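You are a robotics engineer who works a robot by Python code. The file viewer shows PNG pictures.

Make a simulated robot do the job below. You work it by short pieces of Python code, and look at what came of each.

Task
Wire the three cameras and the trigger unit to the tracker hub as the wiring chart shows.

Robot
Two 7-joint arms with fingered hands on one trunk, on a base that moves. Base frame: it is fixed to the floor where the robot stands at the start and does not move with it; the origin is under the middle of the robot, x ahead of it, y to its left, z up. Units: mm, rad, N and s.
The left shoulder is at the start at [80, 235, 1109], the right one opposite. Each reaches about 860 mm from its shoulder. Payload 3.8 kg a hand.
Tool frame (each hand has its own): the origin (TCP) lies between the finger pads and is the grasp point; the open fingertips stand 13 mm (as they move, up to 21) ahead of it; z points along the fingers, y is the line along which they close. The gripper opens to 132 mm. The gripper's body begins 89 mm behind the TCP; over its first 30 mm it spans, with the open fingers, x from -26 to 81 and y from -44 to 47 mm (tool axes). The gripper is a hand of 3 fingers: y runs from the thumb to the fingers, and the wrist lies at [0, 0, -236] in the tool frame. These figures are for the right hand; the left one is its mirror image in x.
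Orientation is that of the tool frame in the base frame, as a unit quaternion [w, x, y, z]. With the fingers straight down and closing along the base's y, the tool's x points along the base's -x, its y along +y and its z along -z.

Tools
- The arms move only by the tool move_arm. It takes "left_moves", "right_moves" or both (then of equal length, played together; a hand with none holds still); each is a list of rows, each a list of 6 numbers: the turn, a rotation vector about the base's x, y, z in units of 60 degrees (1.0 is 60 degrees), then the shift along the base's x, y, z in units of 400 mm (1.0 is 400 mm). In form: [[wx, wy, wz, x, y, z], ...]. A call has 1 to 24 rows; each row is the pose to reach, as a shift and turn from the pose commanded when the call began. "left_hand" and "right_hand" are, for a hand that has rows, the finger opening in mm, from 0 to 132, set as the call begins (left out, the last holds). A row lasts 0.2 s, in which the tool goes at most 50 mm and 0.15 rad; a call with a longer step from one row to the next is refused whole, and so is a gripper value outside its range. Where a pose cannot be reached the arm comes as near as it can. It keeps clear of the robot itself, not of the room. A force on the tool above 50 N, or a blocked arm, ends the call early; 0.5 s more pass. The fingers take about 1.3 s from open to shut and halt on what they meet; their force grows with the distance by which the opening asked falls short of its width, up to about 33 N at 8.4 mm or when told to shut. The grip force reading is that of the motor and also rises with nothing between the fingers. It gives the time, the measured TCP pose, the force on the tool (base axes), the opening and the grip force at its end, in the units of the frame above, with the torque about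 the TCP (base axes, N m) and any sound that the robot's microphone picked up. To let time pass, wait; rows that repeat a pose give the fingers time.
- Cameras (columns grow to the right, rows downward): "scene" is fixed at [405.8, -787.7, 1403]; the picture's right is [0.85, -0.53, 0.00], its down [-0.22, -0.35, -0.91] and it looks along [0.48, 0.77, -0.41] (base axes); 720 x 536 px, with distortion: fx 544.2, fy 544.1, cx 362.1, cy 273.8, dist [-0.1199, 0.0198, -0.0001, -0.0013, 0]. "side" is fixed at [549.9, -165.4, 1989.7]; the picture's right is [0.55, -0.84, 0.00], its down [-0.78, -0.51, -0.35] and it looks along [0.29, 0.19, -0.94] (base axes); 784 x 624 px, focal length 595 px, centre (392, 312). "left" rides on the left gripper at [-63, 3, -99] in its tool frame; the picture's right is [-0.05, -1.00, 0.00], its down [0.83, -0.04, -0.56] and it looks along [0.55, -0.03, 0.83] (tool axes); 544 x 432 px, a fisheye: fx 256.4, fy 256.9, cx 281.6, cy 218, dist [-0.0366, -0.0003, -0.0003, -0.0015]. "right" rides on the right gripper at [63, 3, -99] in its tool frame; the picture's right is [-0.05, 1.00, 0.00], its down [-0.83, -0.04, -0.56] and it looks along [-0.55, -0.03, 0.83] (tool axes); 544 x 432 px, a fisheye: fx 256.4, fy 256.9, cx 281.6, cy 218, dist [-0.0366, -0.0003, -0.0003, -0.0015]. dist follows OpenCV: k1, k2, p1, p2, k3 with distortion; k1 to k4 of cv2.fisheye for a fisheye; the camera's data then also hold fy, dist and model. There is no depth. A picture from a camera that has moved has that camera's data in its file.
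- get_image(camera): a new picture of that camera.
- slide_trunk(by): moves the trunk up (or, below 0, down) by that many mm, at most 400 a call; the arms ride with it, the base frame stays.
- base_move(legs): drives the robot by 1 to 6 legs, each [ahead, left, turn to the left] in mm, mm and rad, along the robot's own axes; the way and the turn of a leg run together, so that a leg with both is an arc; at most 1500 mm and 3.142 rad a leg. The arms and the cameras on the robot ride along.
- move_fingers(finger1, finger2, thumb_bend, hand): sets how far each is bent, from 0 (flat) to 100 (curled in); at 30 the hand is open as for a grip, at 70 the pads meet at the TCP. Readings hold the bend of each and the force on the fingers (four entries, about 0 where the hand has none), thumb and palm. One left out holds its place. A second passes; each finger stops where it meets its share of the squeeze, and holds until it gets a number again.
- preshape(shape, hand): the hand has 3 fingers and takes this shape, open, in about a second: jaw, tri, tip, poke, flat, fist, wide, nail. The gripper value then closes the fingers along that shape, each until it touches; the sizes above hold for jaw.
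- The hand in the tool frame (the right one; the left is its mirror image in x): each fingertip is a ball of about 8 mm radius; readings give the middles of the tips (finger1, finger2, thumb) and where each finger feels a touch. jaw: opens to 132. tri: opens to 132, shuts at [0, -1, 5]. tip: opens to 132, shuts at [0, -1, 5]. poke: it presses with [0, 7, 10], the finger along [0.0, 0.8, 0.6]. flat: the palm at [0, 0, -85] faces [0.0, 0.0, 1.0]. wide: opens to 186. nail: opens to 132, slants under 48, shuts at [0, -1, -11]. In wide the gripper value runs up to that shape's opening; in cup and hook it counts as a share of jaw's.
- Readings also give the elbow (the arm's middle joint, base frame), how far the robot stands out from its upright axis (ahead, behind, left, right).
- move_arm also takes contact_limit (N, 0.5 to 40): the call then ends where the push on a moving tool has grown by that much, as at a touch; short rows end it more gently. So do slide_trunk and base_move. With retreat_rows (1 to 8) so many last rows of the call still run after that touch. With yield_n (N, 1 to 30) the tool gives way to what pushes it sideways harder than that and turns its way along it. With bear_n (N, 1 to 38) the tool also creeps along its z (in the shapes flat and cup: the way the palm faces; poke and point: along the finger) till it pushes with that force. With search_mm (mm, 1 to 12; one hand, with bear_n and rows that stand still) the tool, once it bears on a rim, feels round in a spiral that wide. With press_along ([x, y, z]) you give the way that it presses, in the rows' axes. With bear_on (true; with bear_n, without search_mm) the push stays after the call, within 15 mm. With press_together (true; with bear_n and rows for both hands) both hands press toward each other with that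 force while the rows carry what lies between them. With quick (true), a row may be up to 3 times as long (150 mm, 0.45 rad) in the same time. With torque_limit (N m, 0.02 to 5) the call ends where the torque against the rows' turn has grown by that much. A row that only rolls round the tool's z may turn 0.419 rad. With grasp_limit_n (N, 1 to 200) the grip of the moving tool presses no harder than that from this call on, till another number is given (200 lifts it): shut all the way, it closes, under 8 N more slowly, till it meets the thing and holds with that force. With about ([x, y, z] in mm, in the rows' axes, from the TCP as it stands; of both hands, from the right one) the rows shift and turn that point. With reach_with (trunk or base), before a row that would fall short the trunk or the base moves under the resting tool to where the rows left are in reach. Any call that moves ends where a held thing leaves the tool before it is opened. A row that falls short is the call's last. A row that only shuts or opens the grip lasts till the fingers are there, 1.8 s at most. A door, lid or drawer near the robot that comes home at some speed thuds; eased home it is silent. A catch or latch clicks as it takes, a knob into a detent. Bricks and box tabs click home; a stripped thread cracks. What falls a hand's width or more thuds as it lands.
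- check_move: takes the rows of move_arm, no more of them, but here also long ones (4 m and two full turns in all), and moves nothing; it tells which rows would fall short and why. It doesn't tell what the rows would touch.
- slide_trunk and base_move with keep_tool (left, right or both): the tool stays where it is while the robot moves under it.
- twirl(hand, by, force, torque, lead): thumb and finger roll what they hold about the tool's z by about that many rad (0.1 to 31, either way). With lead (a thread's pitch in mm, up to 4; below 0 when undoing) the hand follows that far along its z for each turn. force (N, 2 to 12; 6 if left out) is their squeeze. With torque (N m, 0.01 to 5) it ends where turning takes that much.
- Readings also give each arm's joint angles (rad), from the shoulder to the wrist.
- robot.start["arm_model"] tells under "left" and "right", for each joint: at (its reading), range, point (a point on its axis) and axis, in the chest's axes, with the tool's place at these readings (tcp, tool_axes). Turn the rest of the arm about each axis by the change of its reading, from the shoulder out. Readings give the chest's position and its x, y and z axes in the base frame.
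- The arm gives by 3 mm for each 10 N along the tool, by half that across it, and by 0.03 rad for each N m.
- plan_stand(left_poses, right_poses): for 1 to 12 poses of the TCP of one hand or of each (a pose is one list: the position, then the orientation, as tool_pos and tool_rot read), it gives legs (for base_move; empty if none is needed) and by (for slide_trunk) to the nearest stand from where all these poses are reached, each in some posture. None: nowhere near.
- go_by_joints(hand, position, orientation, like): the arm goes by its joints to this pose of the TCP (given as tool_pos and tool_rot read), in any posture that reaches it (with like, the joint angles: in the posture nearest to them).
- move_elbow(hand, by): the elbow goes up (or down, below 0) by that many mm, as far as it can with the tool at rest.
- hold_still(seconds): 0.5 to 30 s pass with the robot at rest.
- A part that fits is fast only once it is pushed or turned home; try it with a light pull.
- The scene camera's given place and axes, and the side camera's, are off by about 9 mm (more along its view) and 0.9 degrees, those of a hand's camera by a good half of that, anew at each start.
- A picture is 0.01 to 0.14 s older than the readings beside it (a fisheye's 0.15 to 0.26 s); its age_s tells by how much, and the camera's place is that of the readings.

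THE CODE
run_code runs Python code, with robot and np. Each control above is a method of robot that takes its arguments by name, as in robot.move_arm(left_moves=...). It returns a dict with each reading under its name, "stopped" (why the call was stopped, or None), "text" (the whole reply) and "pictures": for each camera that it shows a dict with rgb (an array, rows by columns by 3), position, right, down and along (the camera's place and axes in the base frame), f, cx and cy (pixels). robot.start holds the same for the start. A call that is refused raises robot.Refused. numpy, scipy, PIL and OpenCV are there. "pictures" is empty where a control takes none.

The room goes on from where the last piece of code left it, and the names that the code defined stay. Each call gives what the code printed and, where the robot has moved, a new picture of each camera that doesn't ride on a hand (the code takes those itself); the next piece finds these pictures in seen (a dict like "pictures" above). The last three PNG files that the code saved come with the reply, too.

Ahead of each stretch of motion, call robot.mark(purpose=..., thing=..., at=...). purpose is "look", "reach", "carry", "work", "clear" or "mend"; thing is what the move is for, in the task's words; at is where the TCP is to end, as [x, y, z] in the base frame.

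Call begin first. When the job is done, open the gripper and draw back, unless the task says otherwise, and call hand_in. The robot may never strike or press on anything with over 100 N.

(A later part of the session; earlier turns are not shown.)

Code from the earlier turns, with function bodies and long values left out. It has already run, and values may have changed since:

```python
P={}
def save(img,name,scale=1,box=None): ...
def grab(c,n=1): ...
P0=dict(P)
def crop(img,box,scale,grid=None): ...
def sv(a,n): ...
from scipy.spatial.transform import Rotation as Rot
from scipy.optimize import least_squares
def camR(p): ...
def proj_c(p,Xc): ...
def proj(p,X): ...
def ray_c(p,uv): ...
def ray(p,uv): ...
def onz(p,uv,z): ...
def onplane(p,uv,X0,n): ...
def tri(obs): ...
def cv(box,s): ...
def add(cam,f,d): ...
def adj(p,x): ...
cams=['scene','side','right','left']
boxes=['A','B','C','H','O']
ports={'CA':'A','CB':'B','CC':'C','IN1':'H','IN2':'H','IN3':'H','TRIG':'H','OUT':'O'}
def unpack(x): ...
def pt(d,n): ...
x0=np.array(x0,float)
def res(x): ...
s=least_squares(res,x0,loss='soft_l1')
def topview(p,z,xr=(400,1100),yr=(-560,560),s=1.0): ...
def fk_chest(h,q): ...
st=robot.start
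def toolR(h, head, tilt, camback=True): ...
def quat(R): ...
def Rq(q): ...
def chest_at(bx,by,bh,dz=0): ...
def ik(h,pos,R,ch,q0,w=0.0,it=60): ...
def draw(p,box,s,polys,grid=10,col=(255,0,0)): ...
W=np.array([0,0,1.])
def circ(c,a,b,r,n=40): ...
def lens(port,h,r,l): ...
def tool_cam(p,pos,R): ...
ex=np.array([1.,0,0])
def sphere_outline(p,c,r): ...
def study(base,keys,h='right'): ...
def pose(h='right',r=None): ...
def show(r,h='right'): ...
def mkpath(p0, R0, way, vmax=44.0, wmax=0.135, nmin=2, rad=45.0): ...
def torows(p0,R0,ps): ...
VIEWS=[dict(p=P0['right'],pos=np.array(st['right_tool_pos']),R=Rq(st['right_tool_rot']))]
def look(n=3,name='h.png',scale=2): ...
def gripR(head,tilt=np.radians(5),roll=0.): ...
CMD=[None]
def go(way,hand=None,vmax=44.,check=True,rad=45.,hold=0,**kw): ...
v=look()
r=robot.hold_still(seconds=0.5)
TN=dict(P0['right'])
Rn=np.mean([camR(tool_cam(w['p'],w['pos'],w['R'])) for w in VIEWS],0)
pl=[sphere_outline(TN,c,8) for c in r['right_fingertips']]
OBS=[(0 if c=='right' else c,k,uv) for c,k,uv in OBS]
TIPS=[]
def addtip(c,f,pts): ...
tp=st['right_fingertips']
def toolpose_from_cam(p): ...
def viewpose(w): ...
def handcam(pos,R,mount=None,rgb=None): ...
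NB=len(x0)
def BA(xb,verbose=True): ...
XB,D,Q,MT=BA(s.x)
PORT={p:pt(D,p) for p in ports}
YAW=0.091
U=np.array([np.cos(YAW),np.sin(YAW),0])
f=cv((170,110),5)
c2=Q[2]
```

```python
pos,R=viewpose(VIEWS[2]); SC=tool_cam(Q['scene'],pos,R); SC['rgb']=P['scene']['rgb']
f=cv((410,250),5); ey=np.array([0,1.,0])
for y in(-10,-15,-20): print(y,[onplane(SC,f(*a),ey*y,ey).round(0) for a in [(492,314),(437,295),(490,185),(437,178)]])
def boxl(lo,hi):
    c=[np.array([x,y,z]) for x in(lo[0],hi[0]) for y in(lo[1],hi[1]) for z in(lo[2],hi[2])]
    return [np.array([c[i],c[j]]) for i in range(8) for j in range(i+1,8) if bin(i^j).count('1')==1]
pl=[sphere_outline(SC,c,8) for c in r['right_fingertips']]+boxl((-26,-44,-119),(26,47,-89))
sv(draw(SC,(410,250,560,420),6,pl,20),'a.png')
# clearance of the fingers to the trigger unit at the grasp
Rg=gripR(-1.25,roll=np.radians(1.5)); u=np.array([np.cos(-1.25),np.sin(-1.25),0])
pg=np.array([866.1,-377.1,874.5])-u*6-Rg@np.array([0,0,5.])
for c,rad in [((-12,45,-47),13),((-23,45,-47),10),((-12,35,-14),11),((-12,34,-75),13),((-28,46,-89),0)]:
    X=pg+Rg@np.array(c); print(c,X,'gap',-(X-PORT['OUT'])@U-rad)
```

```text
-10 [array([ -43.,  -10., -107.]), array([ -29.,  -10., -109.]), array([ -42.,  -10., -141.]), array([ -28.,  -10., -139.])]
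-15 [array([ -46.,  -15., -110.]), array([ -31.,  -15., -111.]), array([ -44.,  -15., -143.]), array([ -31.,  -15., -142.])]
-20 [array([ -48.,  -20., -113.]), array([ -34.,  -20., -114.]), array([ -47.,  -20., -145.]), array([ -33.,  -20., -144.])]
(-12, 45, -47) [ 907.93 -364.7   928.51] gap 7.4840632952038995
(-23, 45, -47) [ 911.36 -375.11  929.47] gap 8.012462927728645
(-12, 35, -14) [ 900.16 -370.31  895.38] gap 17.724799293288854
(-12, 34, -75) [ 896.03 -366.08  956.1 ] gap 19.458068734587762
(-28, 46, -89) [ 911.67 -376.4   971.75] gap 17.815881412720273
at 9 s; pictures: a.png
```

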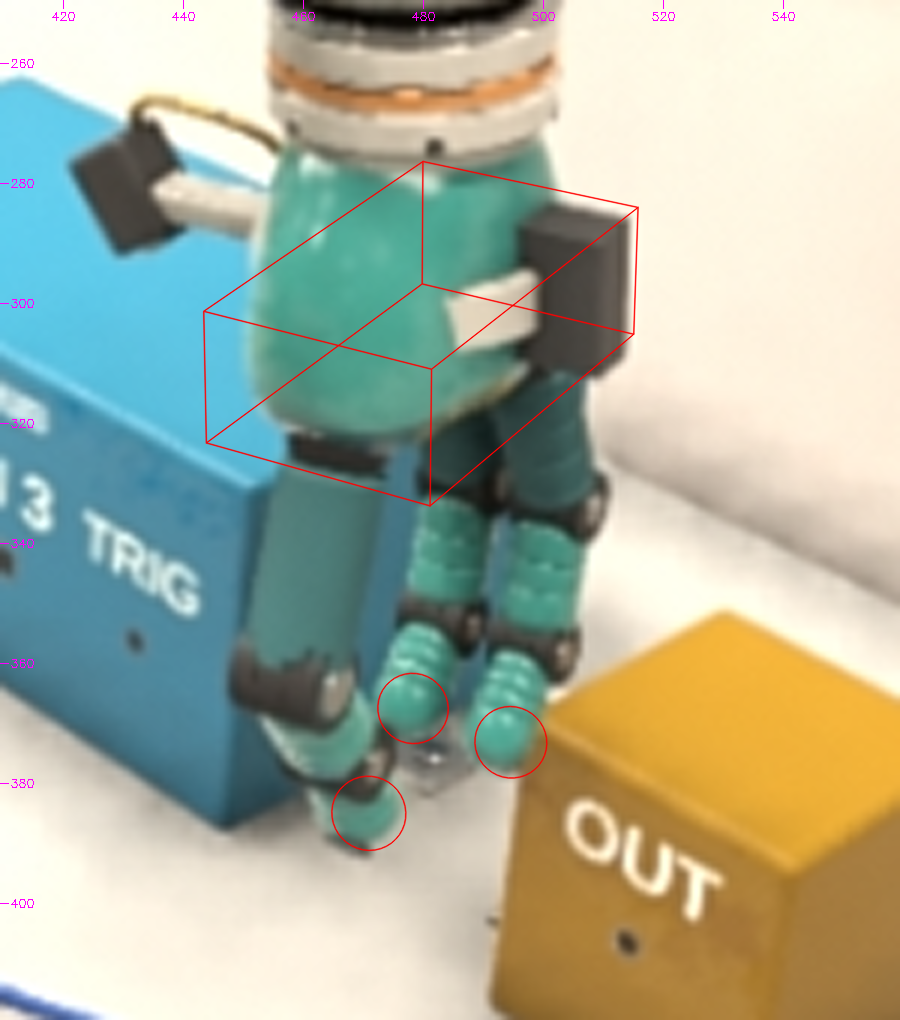

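```python
ZT=865.2; PLUG=dict(L=27.5,W=15.5,H=10.,ml=12.,mw=11.5,mh=6.)
def plug_lines(c,Rp,pl=PLUG):
    # c: middle of the housing, Rp columns: tip direction, left, up
    b=boxl((-pl['L']/2,-pl['W']/2,-pl['H']/2),(pl['L']/2,pl['W']/2,pl['H']/2))+boxl((pl['L']/2,-pl['mw']/2,-pl['mh']/2),(pl['L']/2+pl['ml'],pl['mw']/2,pl['mh']/2))
    return [c+l@Rp.T for l in b]
Rz=lambda a:Rot.from_rotvec([0,0,a]).as_matrix()
def vcam(v): return handcam(*viewpose(v),rgb=v['p']['rgb'])
def grasp_pose(cxy,head,back=6.25,roll=np.radians(1.5)):
    Rg=gripR(head,roll=roll); u=np.array([np.cos(head),np.sin(head),0])
    return np.array([cxy[0],cxy[1],ZT+8.2])-u*back-Rg@np.array([0,-0.7,5.]),Rg
def rel_target(p,R,v=None):
    # command so that the pose seen in view v ends at p,R
    pm,Rm=viewpose(v or VIEWS[-1]); pc,Rc=CMD[0] if CMD[0] is not None else pose()
    return pc+(p-pm),R@Rm.T@Rc
c2=vcam(VIEWS[2]); f=cv((170,110),5)
c=np.array([onz(c2,f(*a),ZT+10) for a in [(453,143),(550,137),(564,291),(468,296)]]).mean(0); print(c)
pg,Rg=grasp_pose(c,-1.255); print(pg)
robot.mark(purpose='reach',thing='blue lead, far plug',at=list(map(float,pg)))
r=go([rel_target(pg+W*17,Rg)],vmax=30,hold=1)
v=look(name=None); cc=vcam(v)
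sv(draw(cc,(170,110,400,280),5,plug_lines(np.r_[c[:2],ZT+5],Rz(-1.255)),20),'a.png')
sv(crop(cc['rgb'],(0,0,544,432),2,40),'h.png')
```

```text
[ 866.54 -376.68  875.2 ]
[ 865.01 -370.14  878.4 ]
t 10.8 stopped None
   tool_pos [863.8, -370.5, 895.6]
   tool_rot [0.043, 0.589, 0.807, -0.013]
   ft_force [-0.2, -1.2, 0.8]
   moment [0.0, -0.03, 0.0]
   grip_width 25.4
   finger_force 0.0
   finger forces [0.0, 0.1, 0.0, 0.0, 0.0, 0.0]
   fingertips [[12.6, 20.3, 4.5], [-12.0, 21.1, 5.7], [-0.2, -22.1, 4.6]]
   joint angles [1.463, 1.939, -1.422, 1.278, 1.913, -1.267, -0.353]
   right joints allow a turn about the tool's z of: [3.316, -2.618] | robot x, y, heading: [290.6, 179.9, 0.278] | chest position: [323.1, 190.9, 1103.6]
view 3 [ 863.8 -370.5  895.6] last readings
at 11 s; pictures: scene, side, a.png, h.png
```

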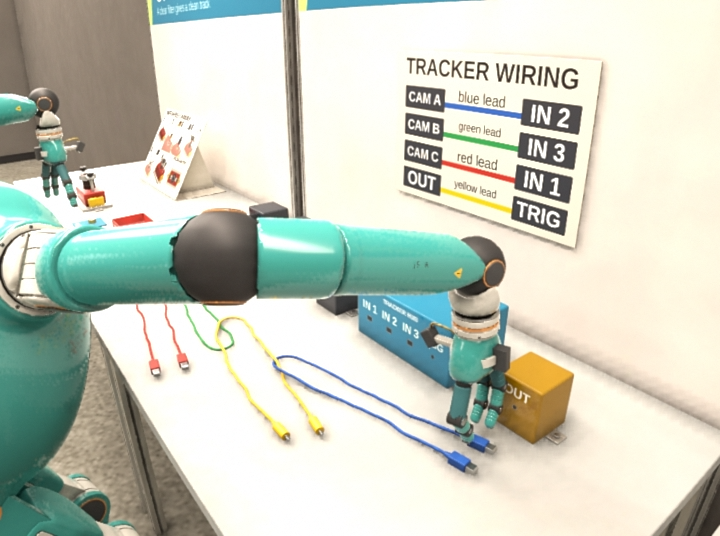

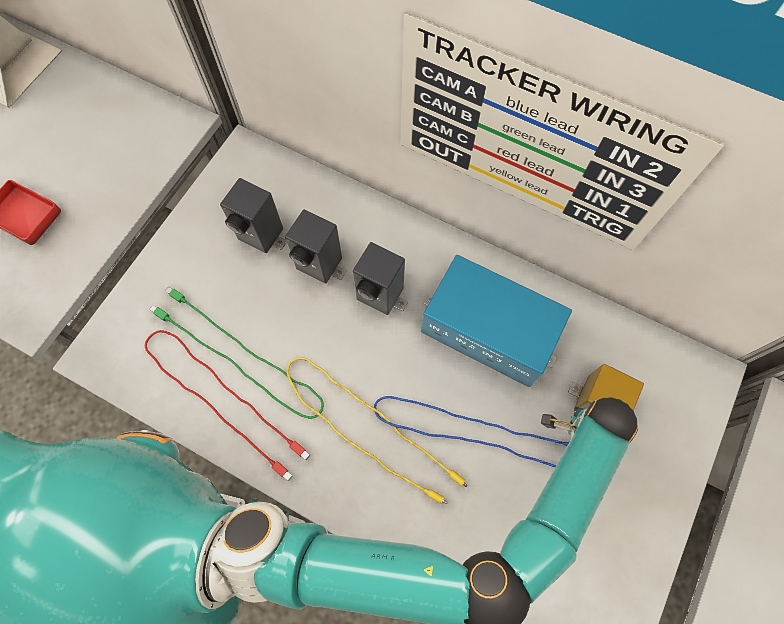

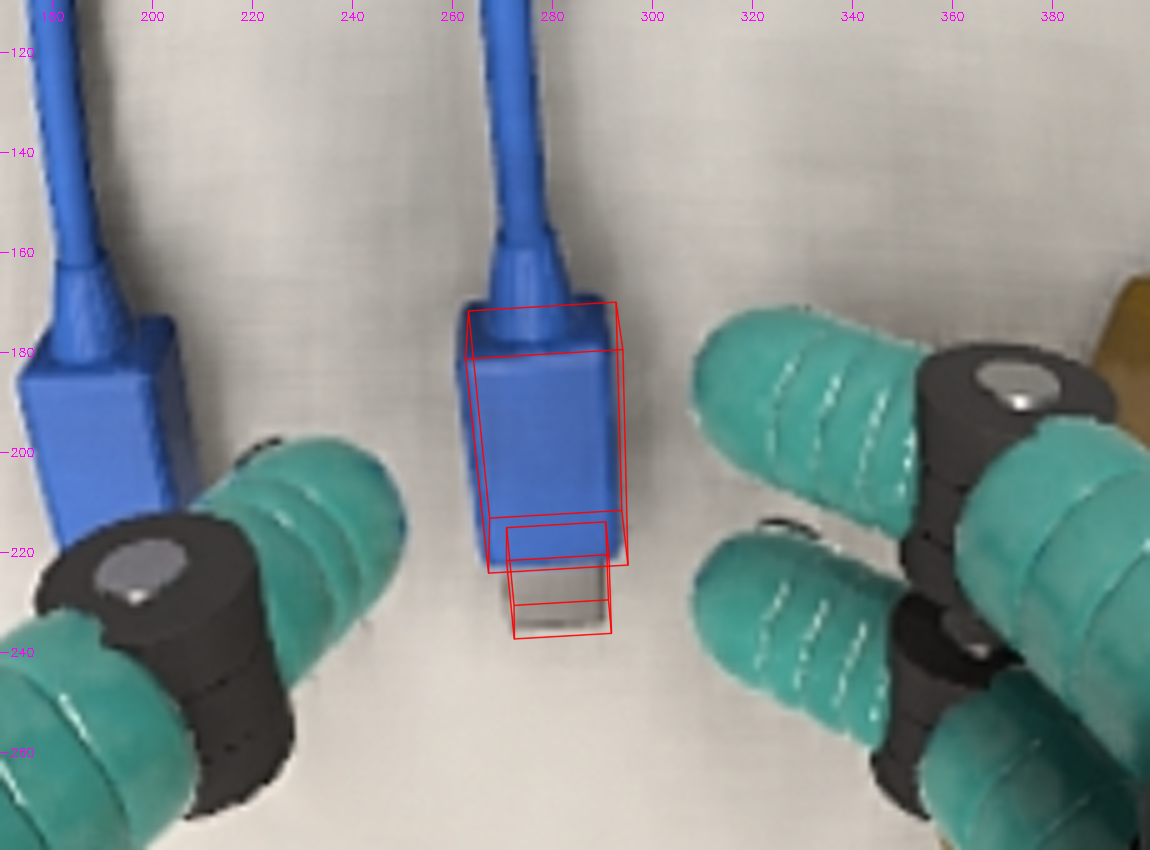

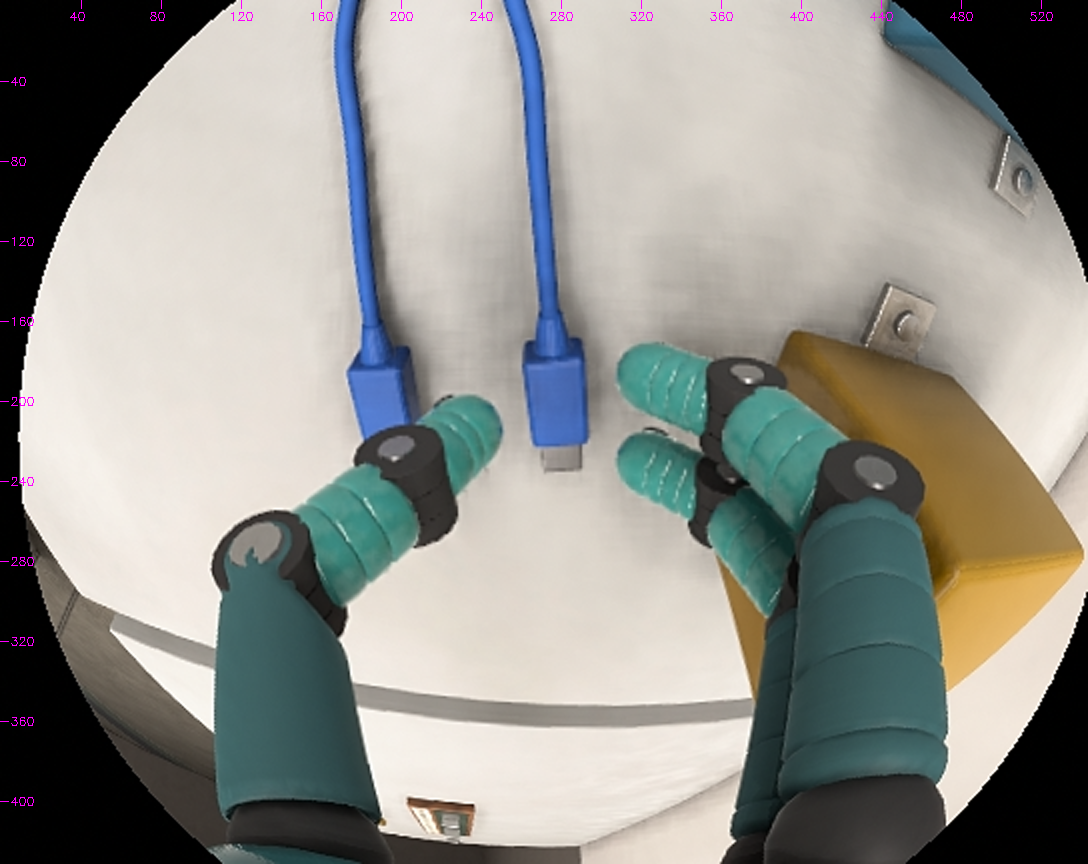

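```python
def colorness(rgb,col):
    a=rgb.astype(np.float32); r_,g_,b_=a[...,0],a[...,1],a[...,2]; s=r_+g_+b_+30
    return {'blue':(b_-g_)/s,'red':(r_-g_)/s,'green':(g_-np.maximum(r_,b_))/s,'yellow':(r_-b_)/s,'gray':(s-30)/765}[col]
from scipy.ndimage import map_coordinates, gaussian_filter
def edgefit(cam,img,edges_fn,x0,prior,rng=(4,2.5,1.5),n=9,sign=True):
    # edges_fn(x)-> list of (A,B,inside point); the image is brighter inside (sign) 
    x=np.array(x0,float); img=gaussian_filter(img,0.6); ts=np.linspace(0,1,n)[:,None]
    for rg in rng:
        meas=[]
        for A,B,I in edges_fn(x):
            uv=proj(cam,A+(B-A)*ts); t=uv[-1]-uv[0]; nn=np.array([-t[1],t[0]])/np.linalg.norm(t)
            if (proj(cam,I)[0]-uv[n//2])@nn>0: nn=-nn
            ss=np.arange(-rg-1,rg+1.01,0.1); m=[]
            for q in uv:
                pr=map_coordinates(img,[q[1]+ss*nn[1],q[0]+ss*nn[0]],order=3,prefilter=False); g=-np.gradient(pr)
                if not sign: g=np.abs(g)
                k=10+np.argmax(g[10:-10]); m.append(q+ss[k]*nn)
            meas.append((np.array(m),nn))
        def res(x):
            return np.concatenate([((proj(cam,A+(B-A)*ts)-m)@nn)/0.5 for (A,B,I),(m,nn) in zip(edges_fn(x),meas)]+[(x-x0)/prior])
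        s=least_squares(res,x,loss='cauchy'); x=s.x
    return x,np.sqrt(np.mean(s.fun[:-len(x)]**2))*.5
def plug_edges(c,Rp,L,Wd,H,e=0.35):
    P_=lambda a,b,z:c+Rp@np.array([a,b,z]); I=P_(0,0,H/2-e)
    return [(P_(-L/2+2,Wd/2,H/2-1),P_(L/2-2,Wd/2,H/2-1),I),(P_(-L/2+2,-Wd/2,H/2-1),P_(L/2-2,-Wd/2,H/2-1),I),
            (P_(L/2-e,-Wd/2+2,H/2-e),P_(L/2-e,Wd/2-2,H/2-e),I),
            (P_(-L/2+e,-Wd/2+1.2,-H/2+e),P_(-L/2+e,-5,-H/2+e),I),(P_(-L/2+e,5,-H/2+e),P_(-L/2+e,Wd/2-1.2,-H/2+e),I)]
img=colorness(cc['rgb'],'blue')
x,e=edgefit(cc,img,lambda x:plug_edges(np.r_[x[:2],ZT+5],Rz(x[2]),x[3],x[4],10),np.r_[c[:2],-1.255,27.5,15.5],np.array([5,5,.1,3,3])); print(x.round(3).tolist(),e)
pg,Rg=grasp_pose(x[:2],x[2]); print(pg,viewpose(v)[0])
r=go([rel_target(pg-W*3,Rg)],vmax=6,contact_limit=4)
v=look(name=None); cc=vcam(v); print(viewpose(v)[0])
sv(draw(cc,(170,110,400,280),5,plug_lines(np.r_[x[:2],ZT+5],Rz(x[2])),20),'a.png')
```

```text
[865.569, -376.26, -1.238, 28.857, 15.396] 0.15200873321788874
[ 863.92 -369.76  878.4 ] [ 864.82 -370.59  895.46]
t 12.4 stopped None
   tool_pos [861.2, -368.8, 875.6]
   tool_rot [0.041, 0.582, 0.812, -0.016]
   ft_force [0.8, 0.6, 0.8]
   moment [0.01, 0.01, 0.05]
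   grip_width 25.4
   finger_force 0.2
   finger forces [0.2, 0.0, 0.1, 0.0, 0.6, 0.0]
   fingertips [[12.6, 20.3, 4.5], [-12.0, 21.1, 5.7], [-0.2, -22.1, 4.6]]
   joint angles [1.431, 1.922, -1.443, 1.285, 1.922, -1.22, -0.361]
   right joints allow a turn about the tool's z of: [3.316, -2.618] | robot x, y, heading: [290.6, 179.9, 0.278] | chest position: [323.1, 191.0, 1103.6]
view 4 [ 861.2 -368.8  875.6] last readings
[ 862.78 -368.36  875.64]
at 12 s; pictures: scene, side, a.png
```

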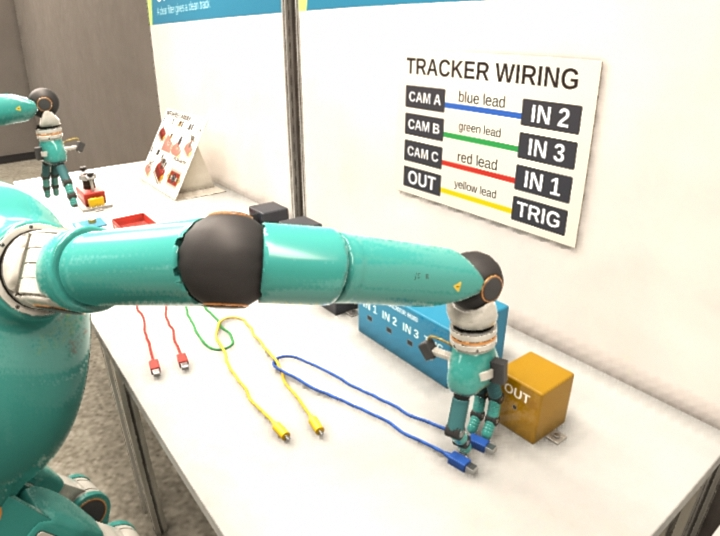

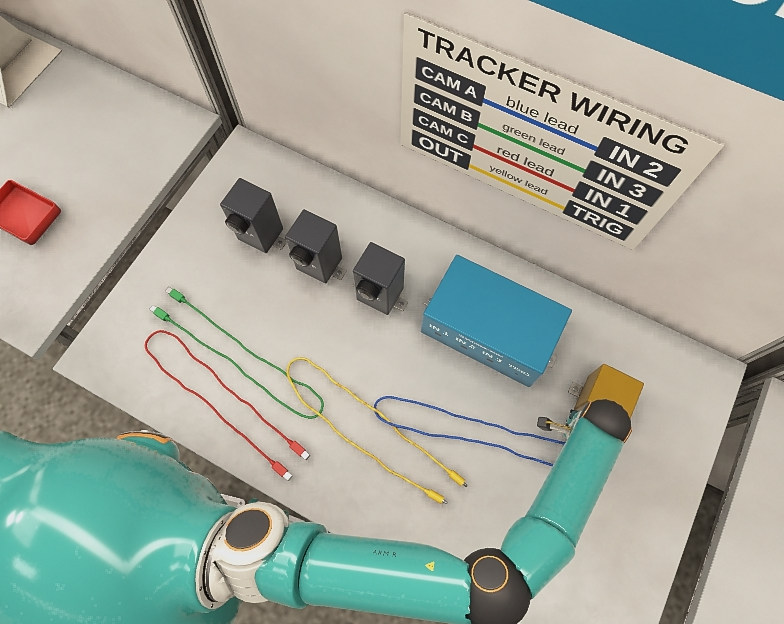

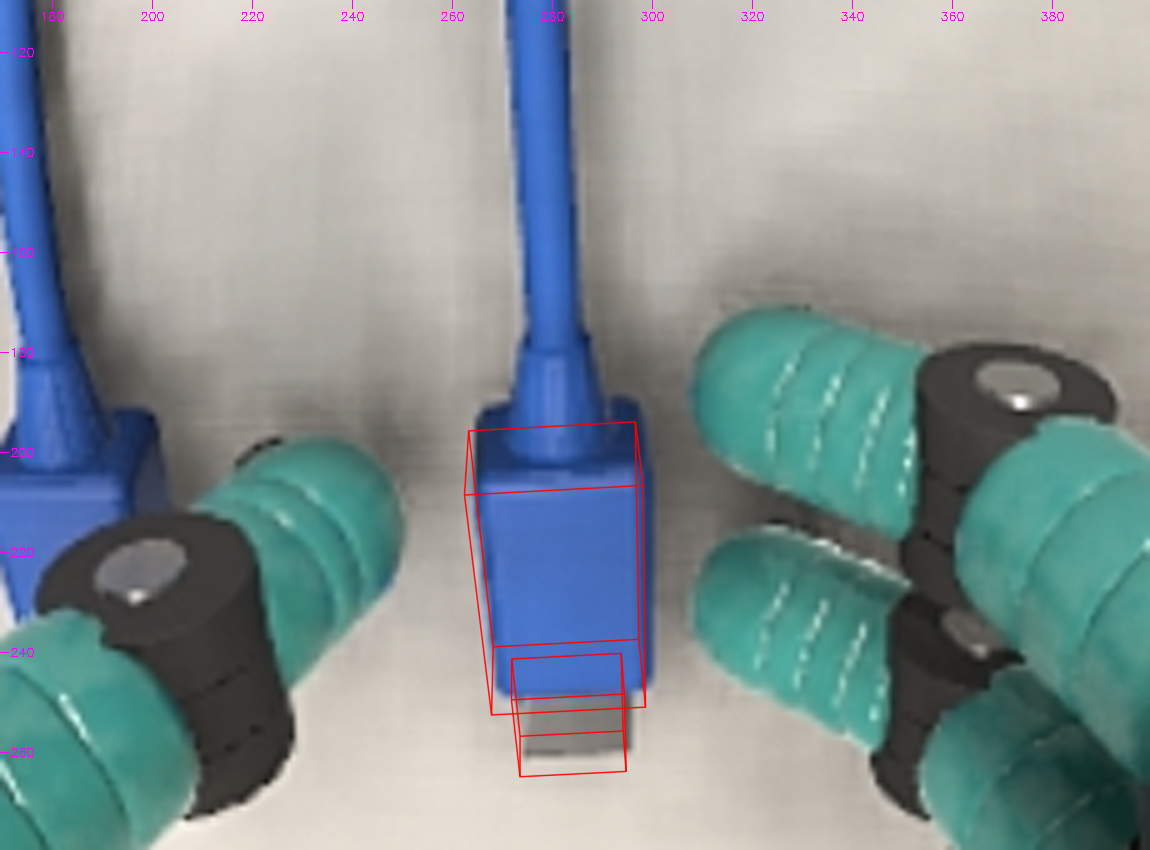

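```python
ZT=862.4
for i in (2,3,4):
    cc=vcam(VIEWS[i]); img=colorness(cc['rgb'],'blue')
    x,e=edgefit(cc,img,lambda x:plug_edges(np.r_[x[:2],ZT+5],Rz(x[2]),x[3],x[4],10),np.r_[866,-377,-1.25,28.5,15.5],np.array([5,5,.1,3,3]),rng=(5,3,1.5)); print(i,x.round(3).tolist(),e)
pos,R=viewpose(VIEWS[4]); print('plug in tool',R.T@(np.r_[x[:2],ZT+5]-pos))
u=np.array([np.cos(x[2]),np.sin(x[2]),0])
for t in r['right_fingertips']:
    X=pos+R@np.array(t); d=X-np.r_[x[:2],ZT]; print('from front',x[3]/2-d@u,'side',d@np.cross(W,u),'height',d[2])
PLUG['L']=x[3];PLUG['W']=x[4]
sv(draw(cc,(230,160,340,275),9,plug_lines(np.r_[x[:2],ZT+5],Rz(x[2])),10),'a.png')
```

```text
2 [866.731, -377.963, -1.233, 28.88, 15.888] 0.16235502091718748
3 [866.107, -378.085, -1.237, 29.724, 15.776] 0.1658517732487567
4 [866.353, -376.129, -1.238, 30.129, 15.824] 0.2476244633223346
plug in tool [-7.77  0.69  8.96]
from front 35.67235932698878 side 19.622157894012904 height 8.11203257025852
from front 11.057572095076122 side 20.31436436130142 height 9.046430630141458
from front 23.06269054988667 side -22.834856078153734 height 8.202685198587233
at 12 s; pictures: a.png
```

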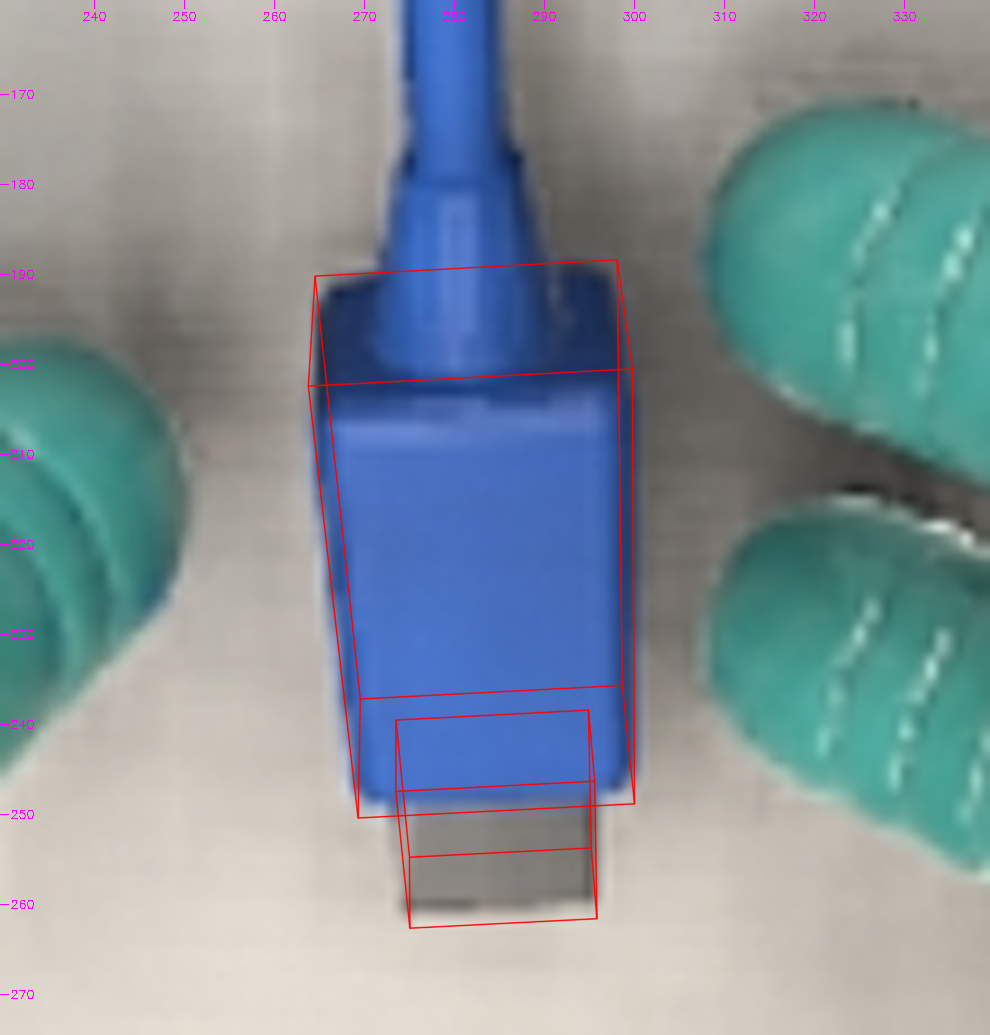

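```python
for H in (10,11,12,13):
  out=[]
  for i in (2,3,4):
    cc=vcam(VIEWS[i]); img=colorness(cc['rgb'],'blue')
    x,e=edgefit(cc,img,lambda x:plug_edges(np.r_[x[:2],ZT+H/2],Rz(x[2]),x[3],x[4],H),np.r_[866,-377,-1.25,28.5,15.5],np.array([5,5,.1,3,3]),rng=(5,3,1.5))
    out.append((x[3:].round(1).tolist(),proj(cc,np.r_[x[:2],ZT+H-.35]-Rz(x[2])[:,0]*(x[3]/2-.35))[0].round(1).tolist()))
  print(H,out)
for i,(u0,u1,v0,v1) in zip((2,3,4),[(262,278,132,143),(264,290,173,186),(268,296,197,211)]):
    g=VIEWS[i]['p']['rgb'].astype(float).sum(2); print(i,v0,(g[v0:v1,u0:u0+3].mean(1)/2+g[v0:v1,u1-2:u1+1].mean(1)/2).round())
sv(draw(Q['scene']|{'rgb':P0['scene']['rgb']},(440,425,505,480),16,plug_lines(np.r_[D['b2'][:2],D['z0']+4.5],Rz(-1.238),dict(L=28,W=15.6,H=12,ml=11,mw=11.5,mh=7)),10),'a.png')
sv(crop(P0['scene']['rgb'],(440,425,505,480),16,10),'b.png')
```

```text
10 [([28.9, 15.9], [269.4, 137.2]), ([29.7, 15.8], [275.9, 177.9]), ([30.1, 15.8], [281.7, 201.6])]
11 [([28.3, 15.8], [269.4, 137.6]), ([28.9, 15.7], [276.0, 178.9]), ([29.1, 15.7], [281.8, 202.9])]
12 [([27.8, 15.7], [269.5, 138.0]), ([28.1, 15.5], [276.1, 179.9]), ([28.1, 15.5], [281.9, 204.1])]
13 [([27.3, 15.6], [269.5, 138.5]), ([27.3, 15.4], [276.2, 180.9]), ([27.1, 15.4], [281.9, 205.5])]
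2 132 [398. 329. 267. 234. 239. 279. 340. 394. 431. 429. 428.]
3 173 [182. 184. 185. 189. 194. 209. 242. 280. 302. 344. 364. 359. 346.]
4 197 [175. 178. 182. 179. 186. 204. 236. 284. 318. 356. 402. 392. 379. 372.]
at 12 s; pictures: a.png, b.png
```

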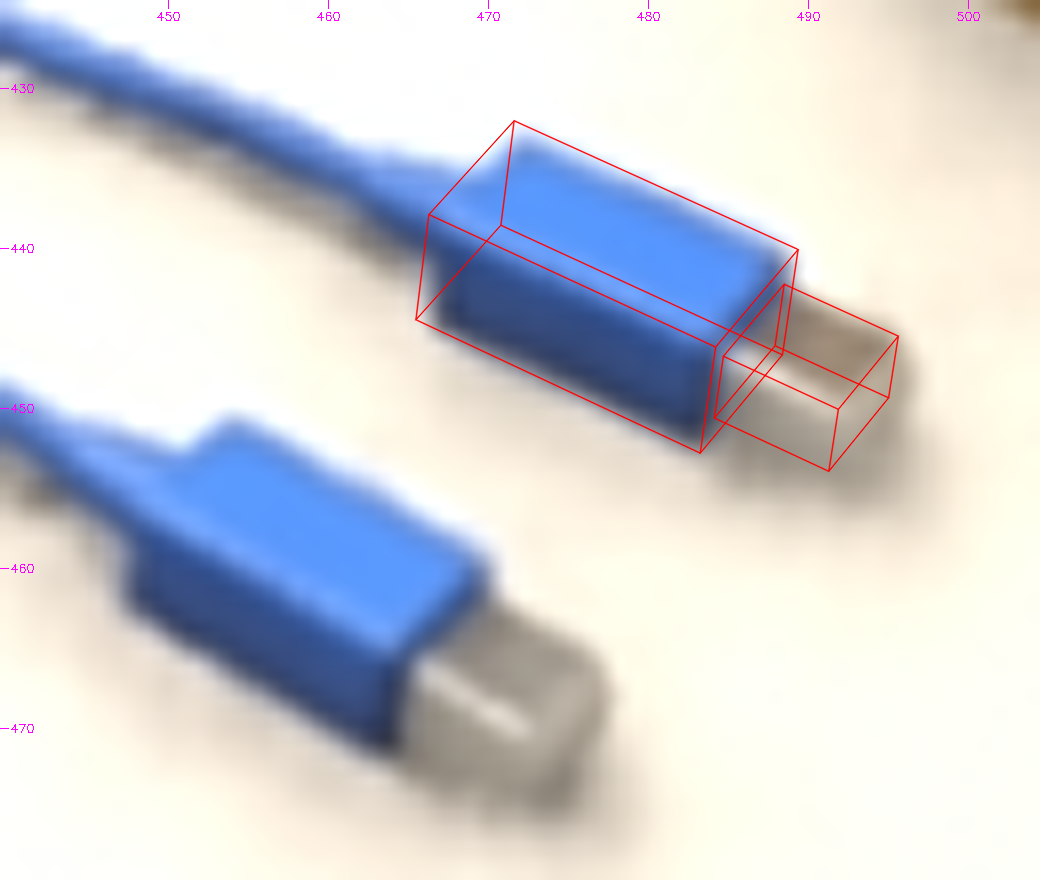

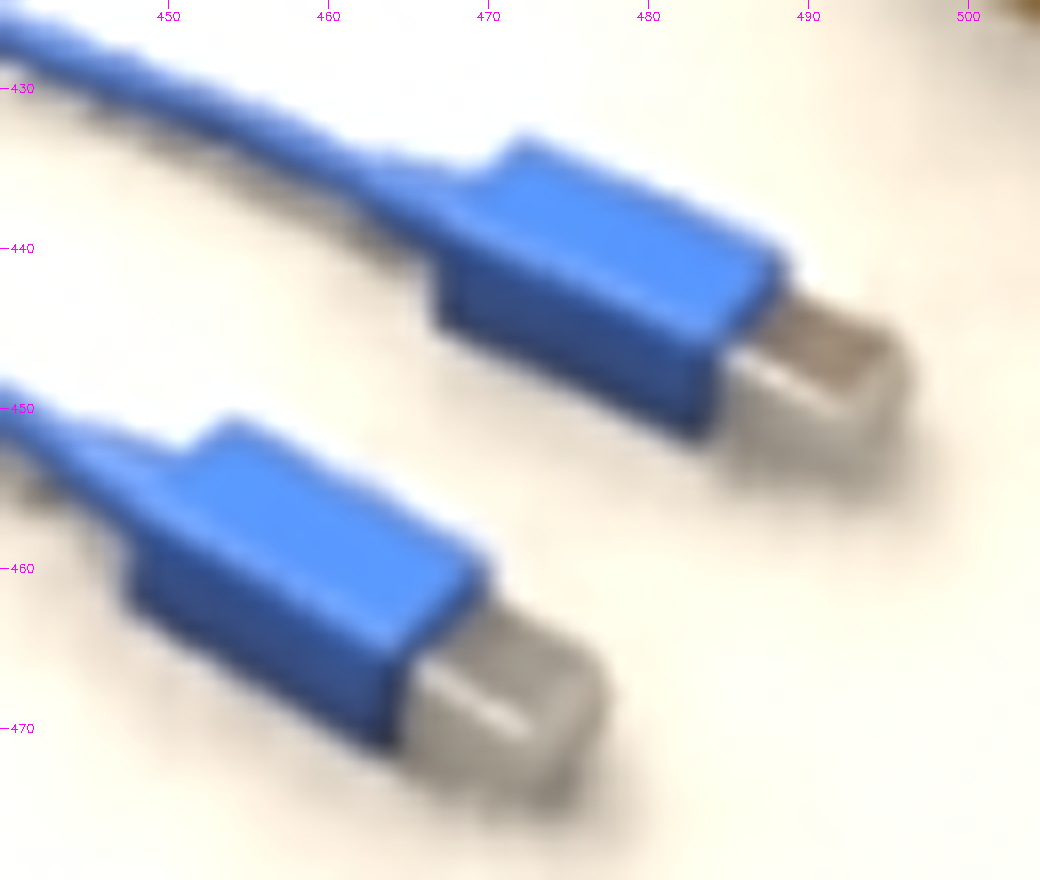

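```python
PLUG=dict(L=28.,W=15.5,H=12.,ml=11.,mw=11.,mh=8.)
def fit_table(v,col,c0,head,rng=(5,3,1.5),H=12):
    cc=vcam(v); img=colorness(cc['rgb'],col)
    return edgefit(cc,img,lambda x:plug_edges(np.r_[x[:2],ZT+H/2],Rz(x[2]),x[3],x[4],H),np.r_[c0[:2],head,28,15.5],np.array([5,5,.1,1,1]),rng=rng)
x,e=fit_table(VIEWS[4],'blue',[866,-376],-1.24); print(x)
u=np.array([np.cos(x[2]),np.sin(x[2]),0]); lf=np.cross(W,u); pos,R=viewpose(VIEWS[4])
dd=[pos+R@np.array(t)-np.r_[x[:2],ZT] for t in r['right_fingertips']]
print([(round(14-d@u,1),round(d@lf,1)) for d in dd])
sh=u*((14-dd[1]@u)-8.2)-lf*((dd[0]+dd[1])/4+dd[2]/2)@np.outer(lf,lf)*0 - lf*(((dd[0]+dd[1])/4+dd[2]/2)@lf)-W*0.3; print(sh)
r=go([(CMD[0][0]+sh,CMD[0][1])],check=False)
r=robot.move_arm(right_moves=[[0]*6],right_hand=0); show(r)
v=look(name=None); cc=vcam(v)
sv(crop(cc['rgb'],(200,140,370,285),7,10),'a.png')
```

```text
[ 866.03 -375.15   -1.24   28.13   15.53]
[(np.float64(33.6), np.float64(19.6)), (np.float64(9.0), np.float64(20.3)), (np.float64(21.0), np.float64(-22.9))]
[ 1.62 -0.25 -0.3 ]
t 13.0 stopped None
   tool_pos [862.8, -370.5, 875.0]
   tool_rot [0.04, 0.582, 0.812, -0.016]
   ft_force [-1.4, -0.3, 2.6]
   moment [0.0, 0.07, -0.01]
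   grip_width 25.8
   finger_force 0.1
   finger forces [0.8, 0.0, 0.0, 0.1, 1.8, 0.1]
   fingertips [[12.6, 20.3, 4.5], [-12.0, 21.1, 5.7], [-0.2, -22.1, 4.6]]
   joint angles [1.431, 1.913, -1.442, 1.271, 1.922, -1.227, -0.365]
   right joints allow a turn about the tool's z of: [3.316, -2.618] | robot x, y, heading: [290.6, 179.9, 0.278] | chest position: [322.8, 191.1, 1103.6]
t 13.7 stopped None
   tool_pos [863.0, -370.4, 875.3]
   tool_rot [0.04, 0.582, 0.812, -0.016]
   ft_force [-0.7, 0.2, 2.9]
   moment [0.0, 0.03, 0.0]
   grip_width 11.4
   finger_force 0.0
   finger forces [0.8, 1.2, 0.0, 0.0, 4.1, 0.0]
   fingertips [[11.4, 14.0, 4.8], [-11.6, 13.9, 5.3], [0.1, -15.4, 3.9]]
   joint angles [1.431, 1.913, -1.44, 1.272, 1.922, -1.225, -0.365]
   right joints allow a turn about the tool's z of: [3.316, -2.618] | robot x, y, heading: [290.6, 179.8, 0.278] | chest position: [322.8, 191.1, 1103.6]
view 5 [ 863.  -370.4  875.3] last readings
at 14 s; pictures: scene, side, a.png
```

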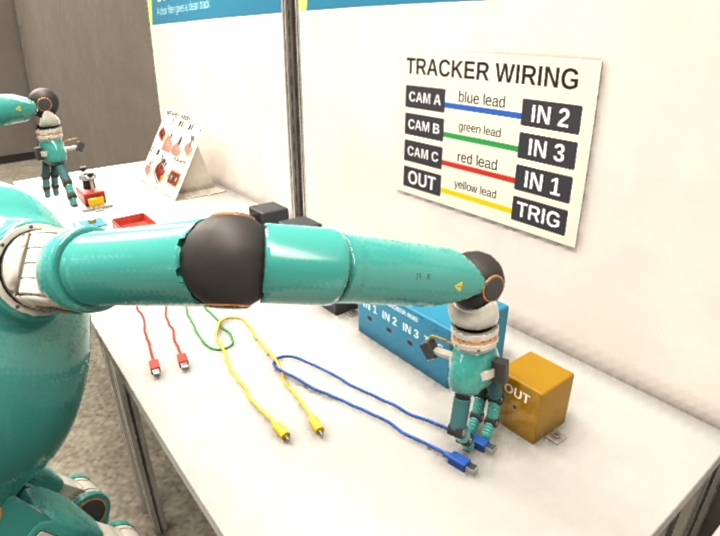

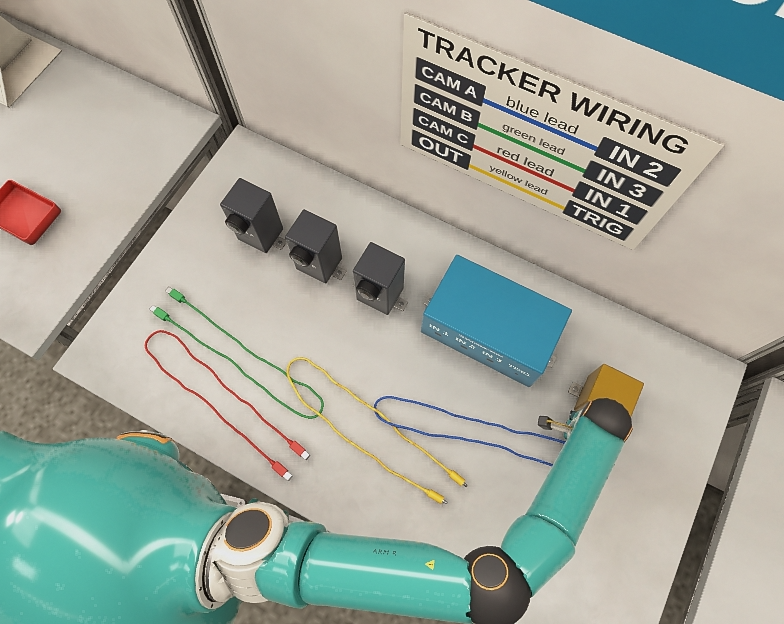

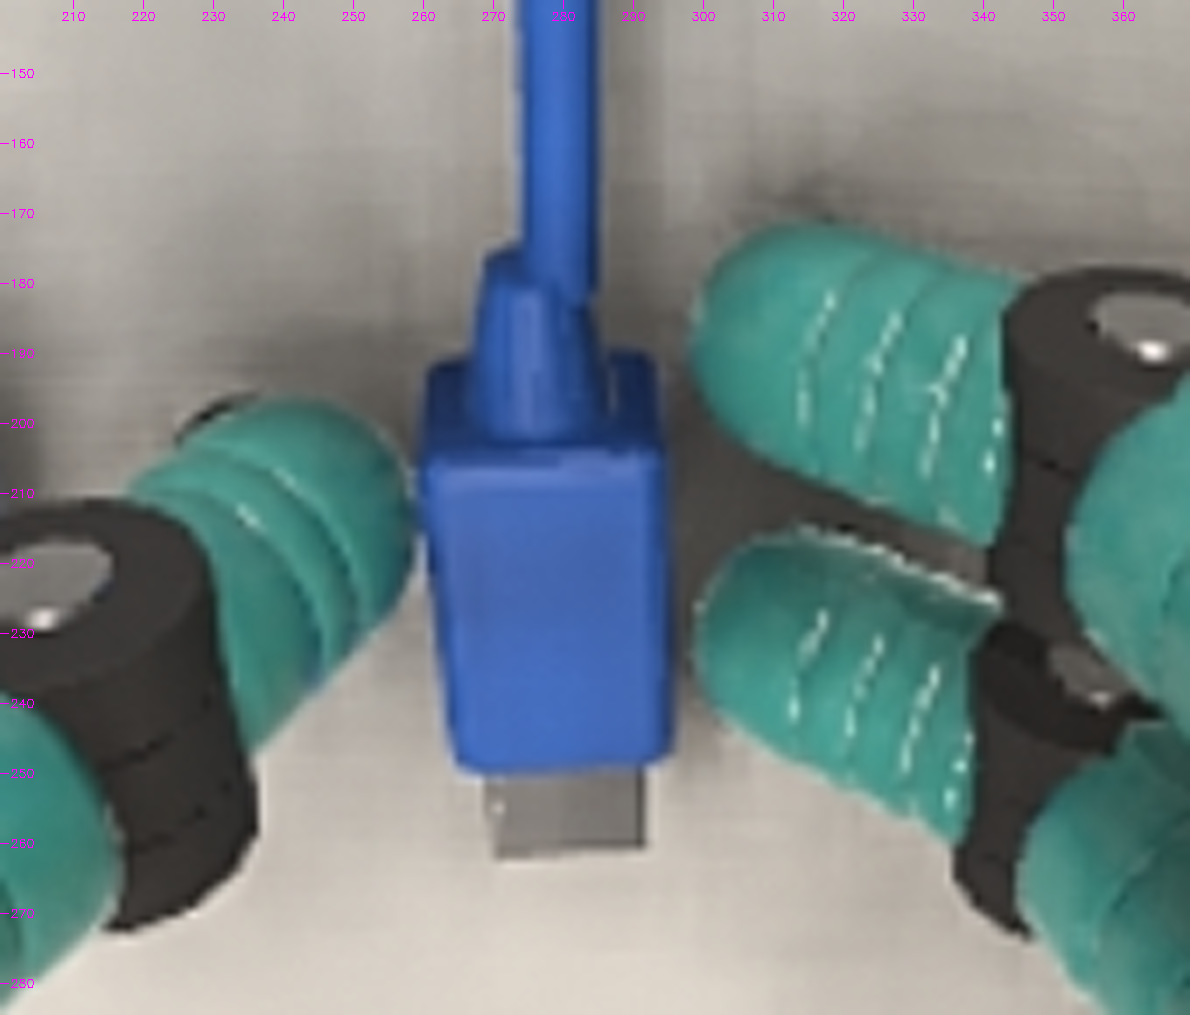

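```python
r=robot.hold_still(seconds=0.5); show(r)
v=look(name=None); cc=vcam(v)
sv(crop(cc['rgb'],(200,140,370,285),7,10),'a.png')
```

```text
t 14.2 stopped None
   tool_pos [863.3, -368.3, 875.7]
   tool_rot [0.041, 0.582, 0.812, -0.016]
   ft_force [0.1, -0.3, 1.1]
   moment [0.02, -0.03, -0.04]
   grip_width 10.2
   finger_force 32.9
   finger forces [10.6, 12.1, 0.0, 0.0, 22.6, 0.0]
   fingertips [[12.5, 10.6, 4.5], [-12.0, 13.6, 4.8], [0.0, -12.7, 2.6]]
   joint angles [1.431, 1.913, -1.442, 1.272, 1.923, -1.223, -0.365]
   robot x, y, heading: [290.6, 179.9, 0.278] | chest position: [323.1, 191.0, 1103.5]
view 6 [ 863.3 -368.3  875.7] last readings
at 14 s; pictures: scene, side, a.png
```

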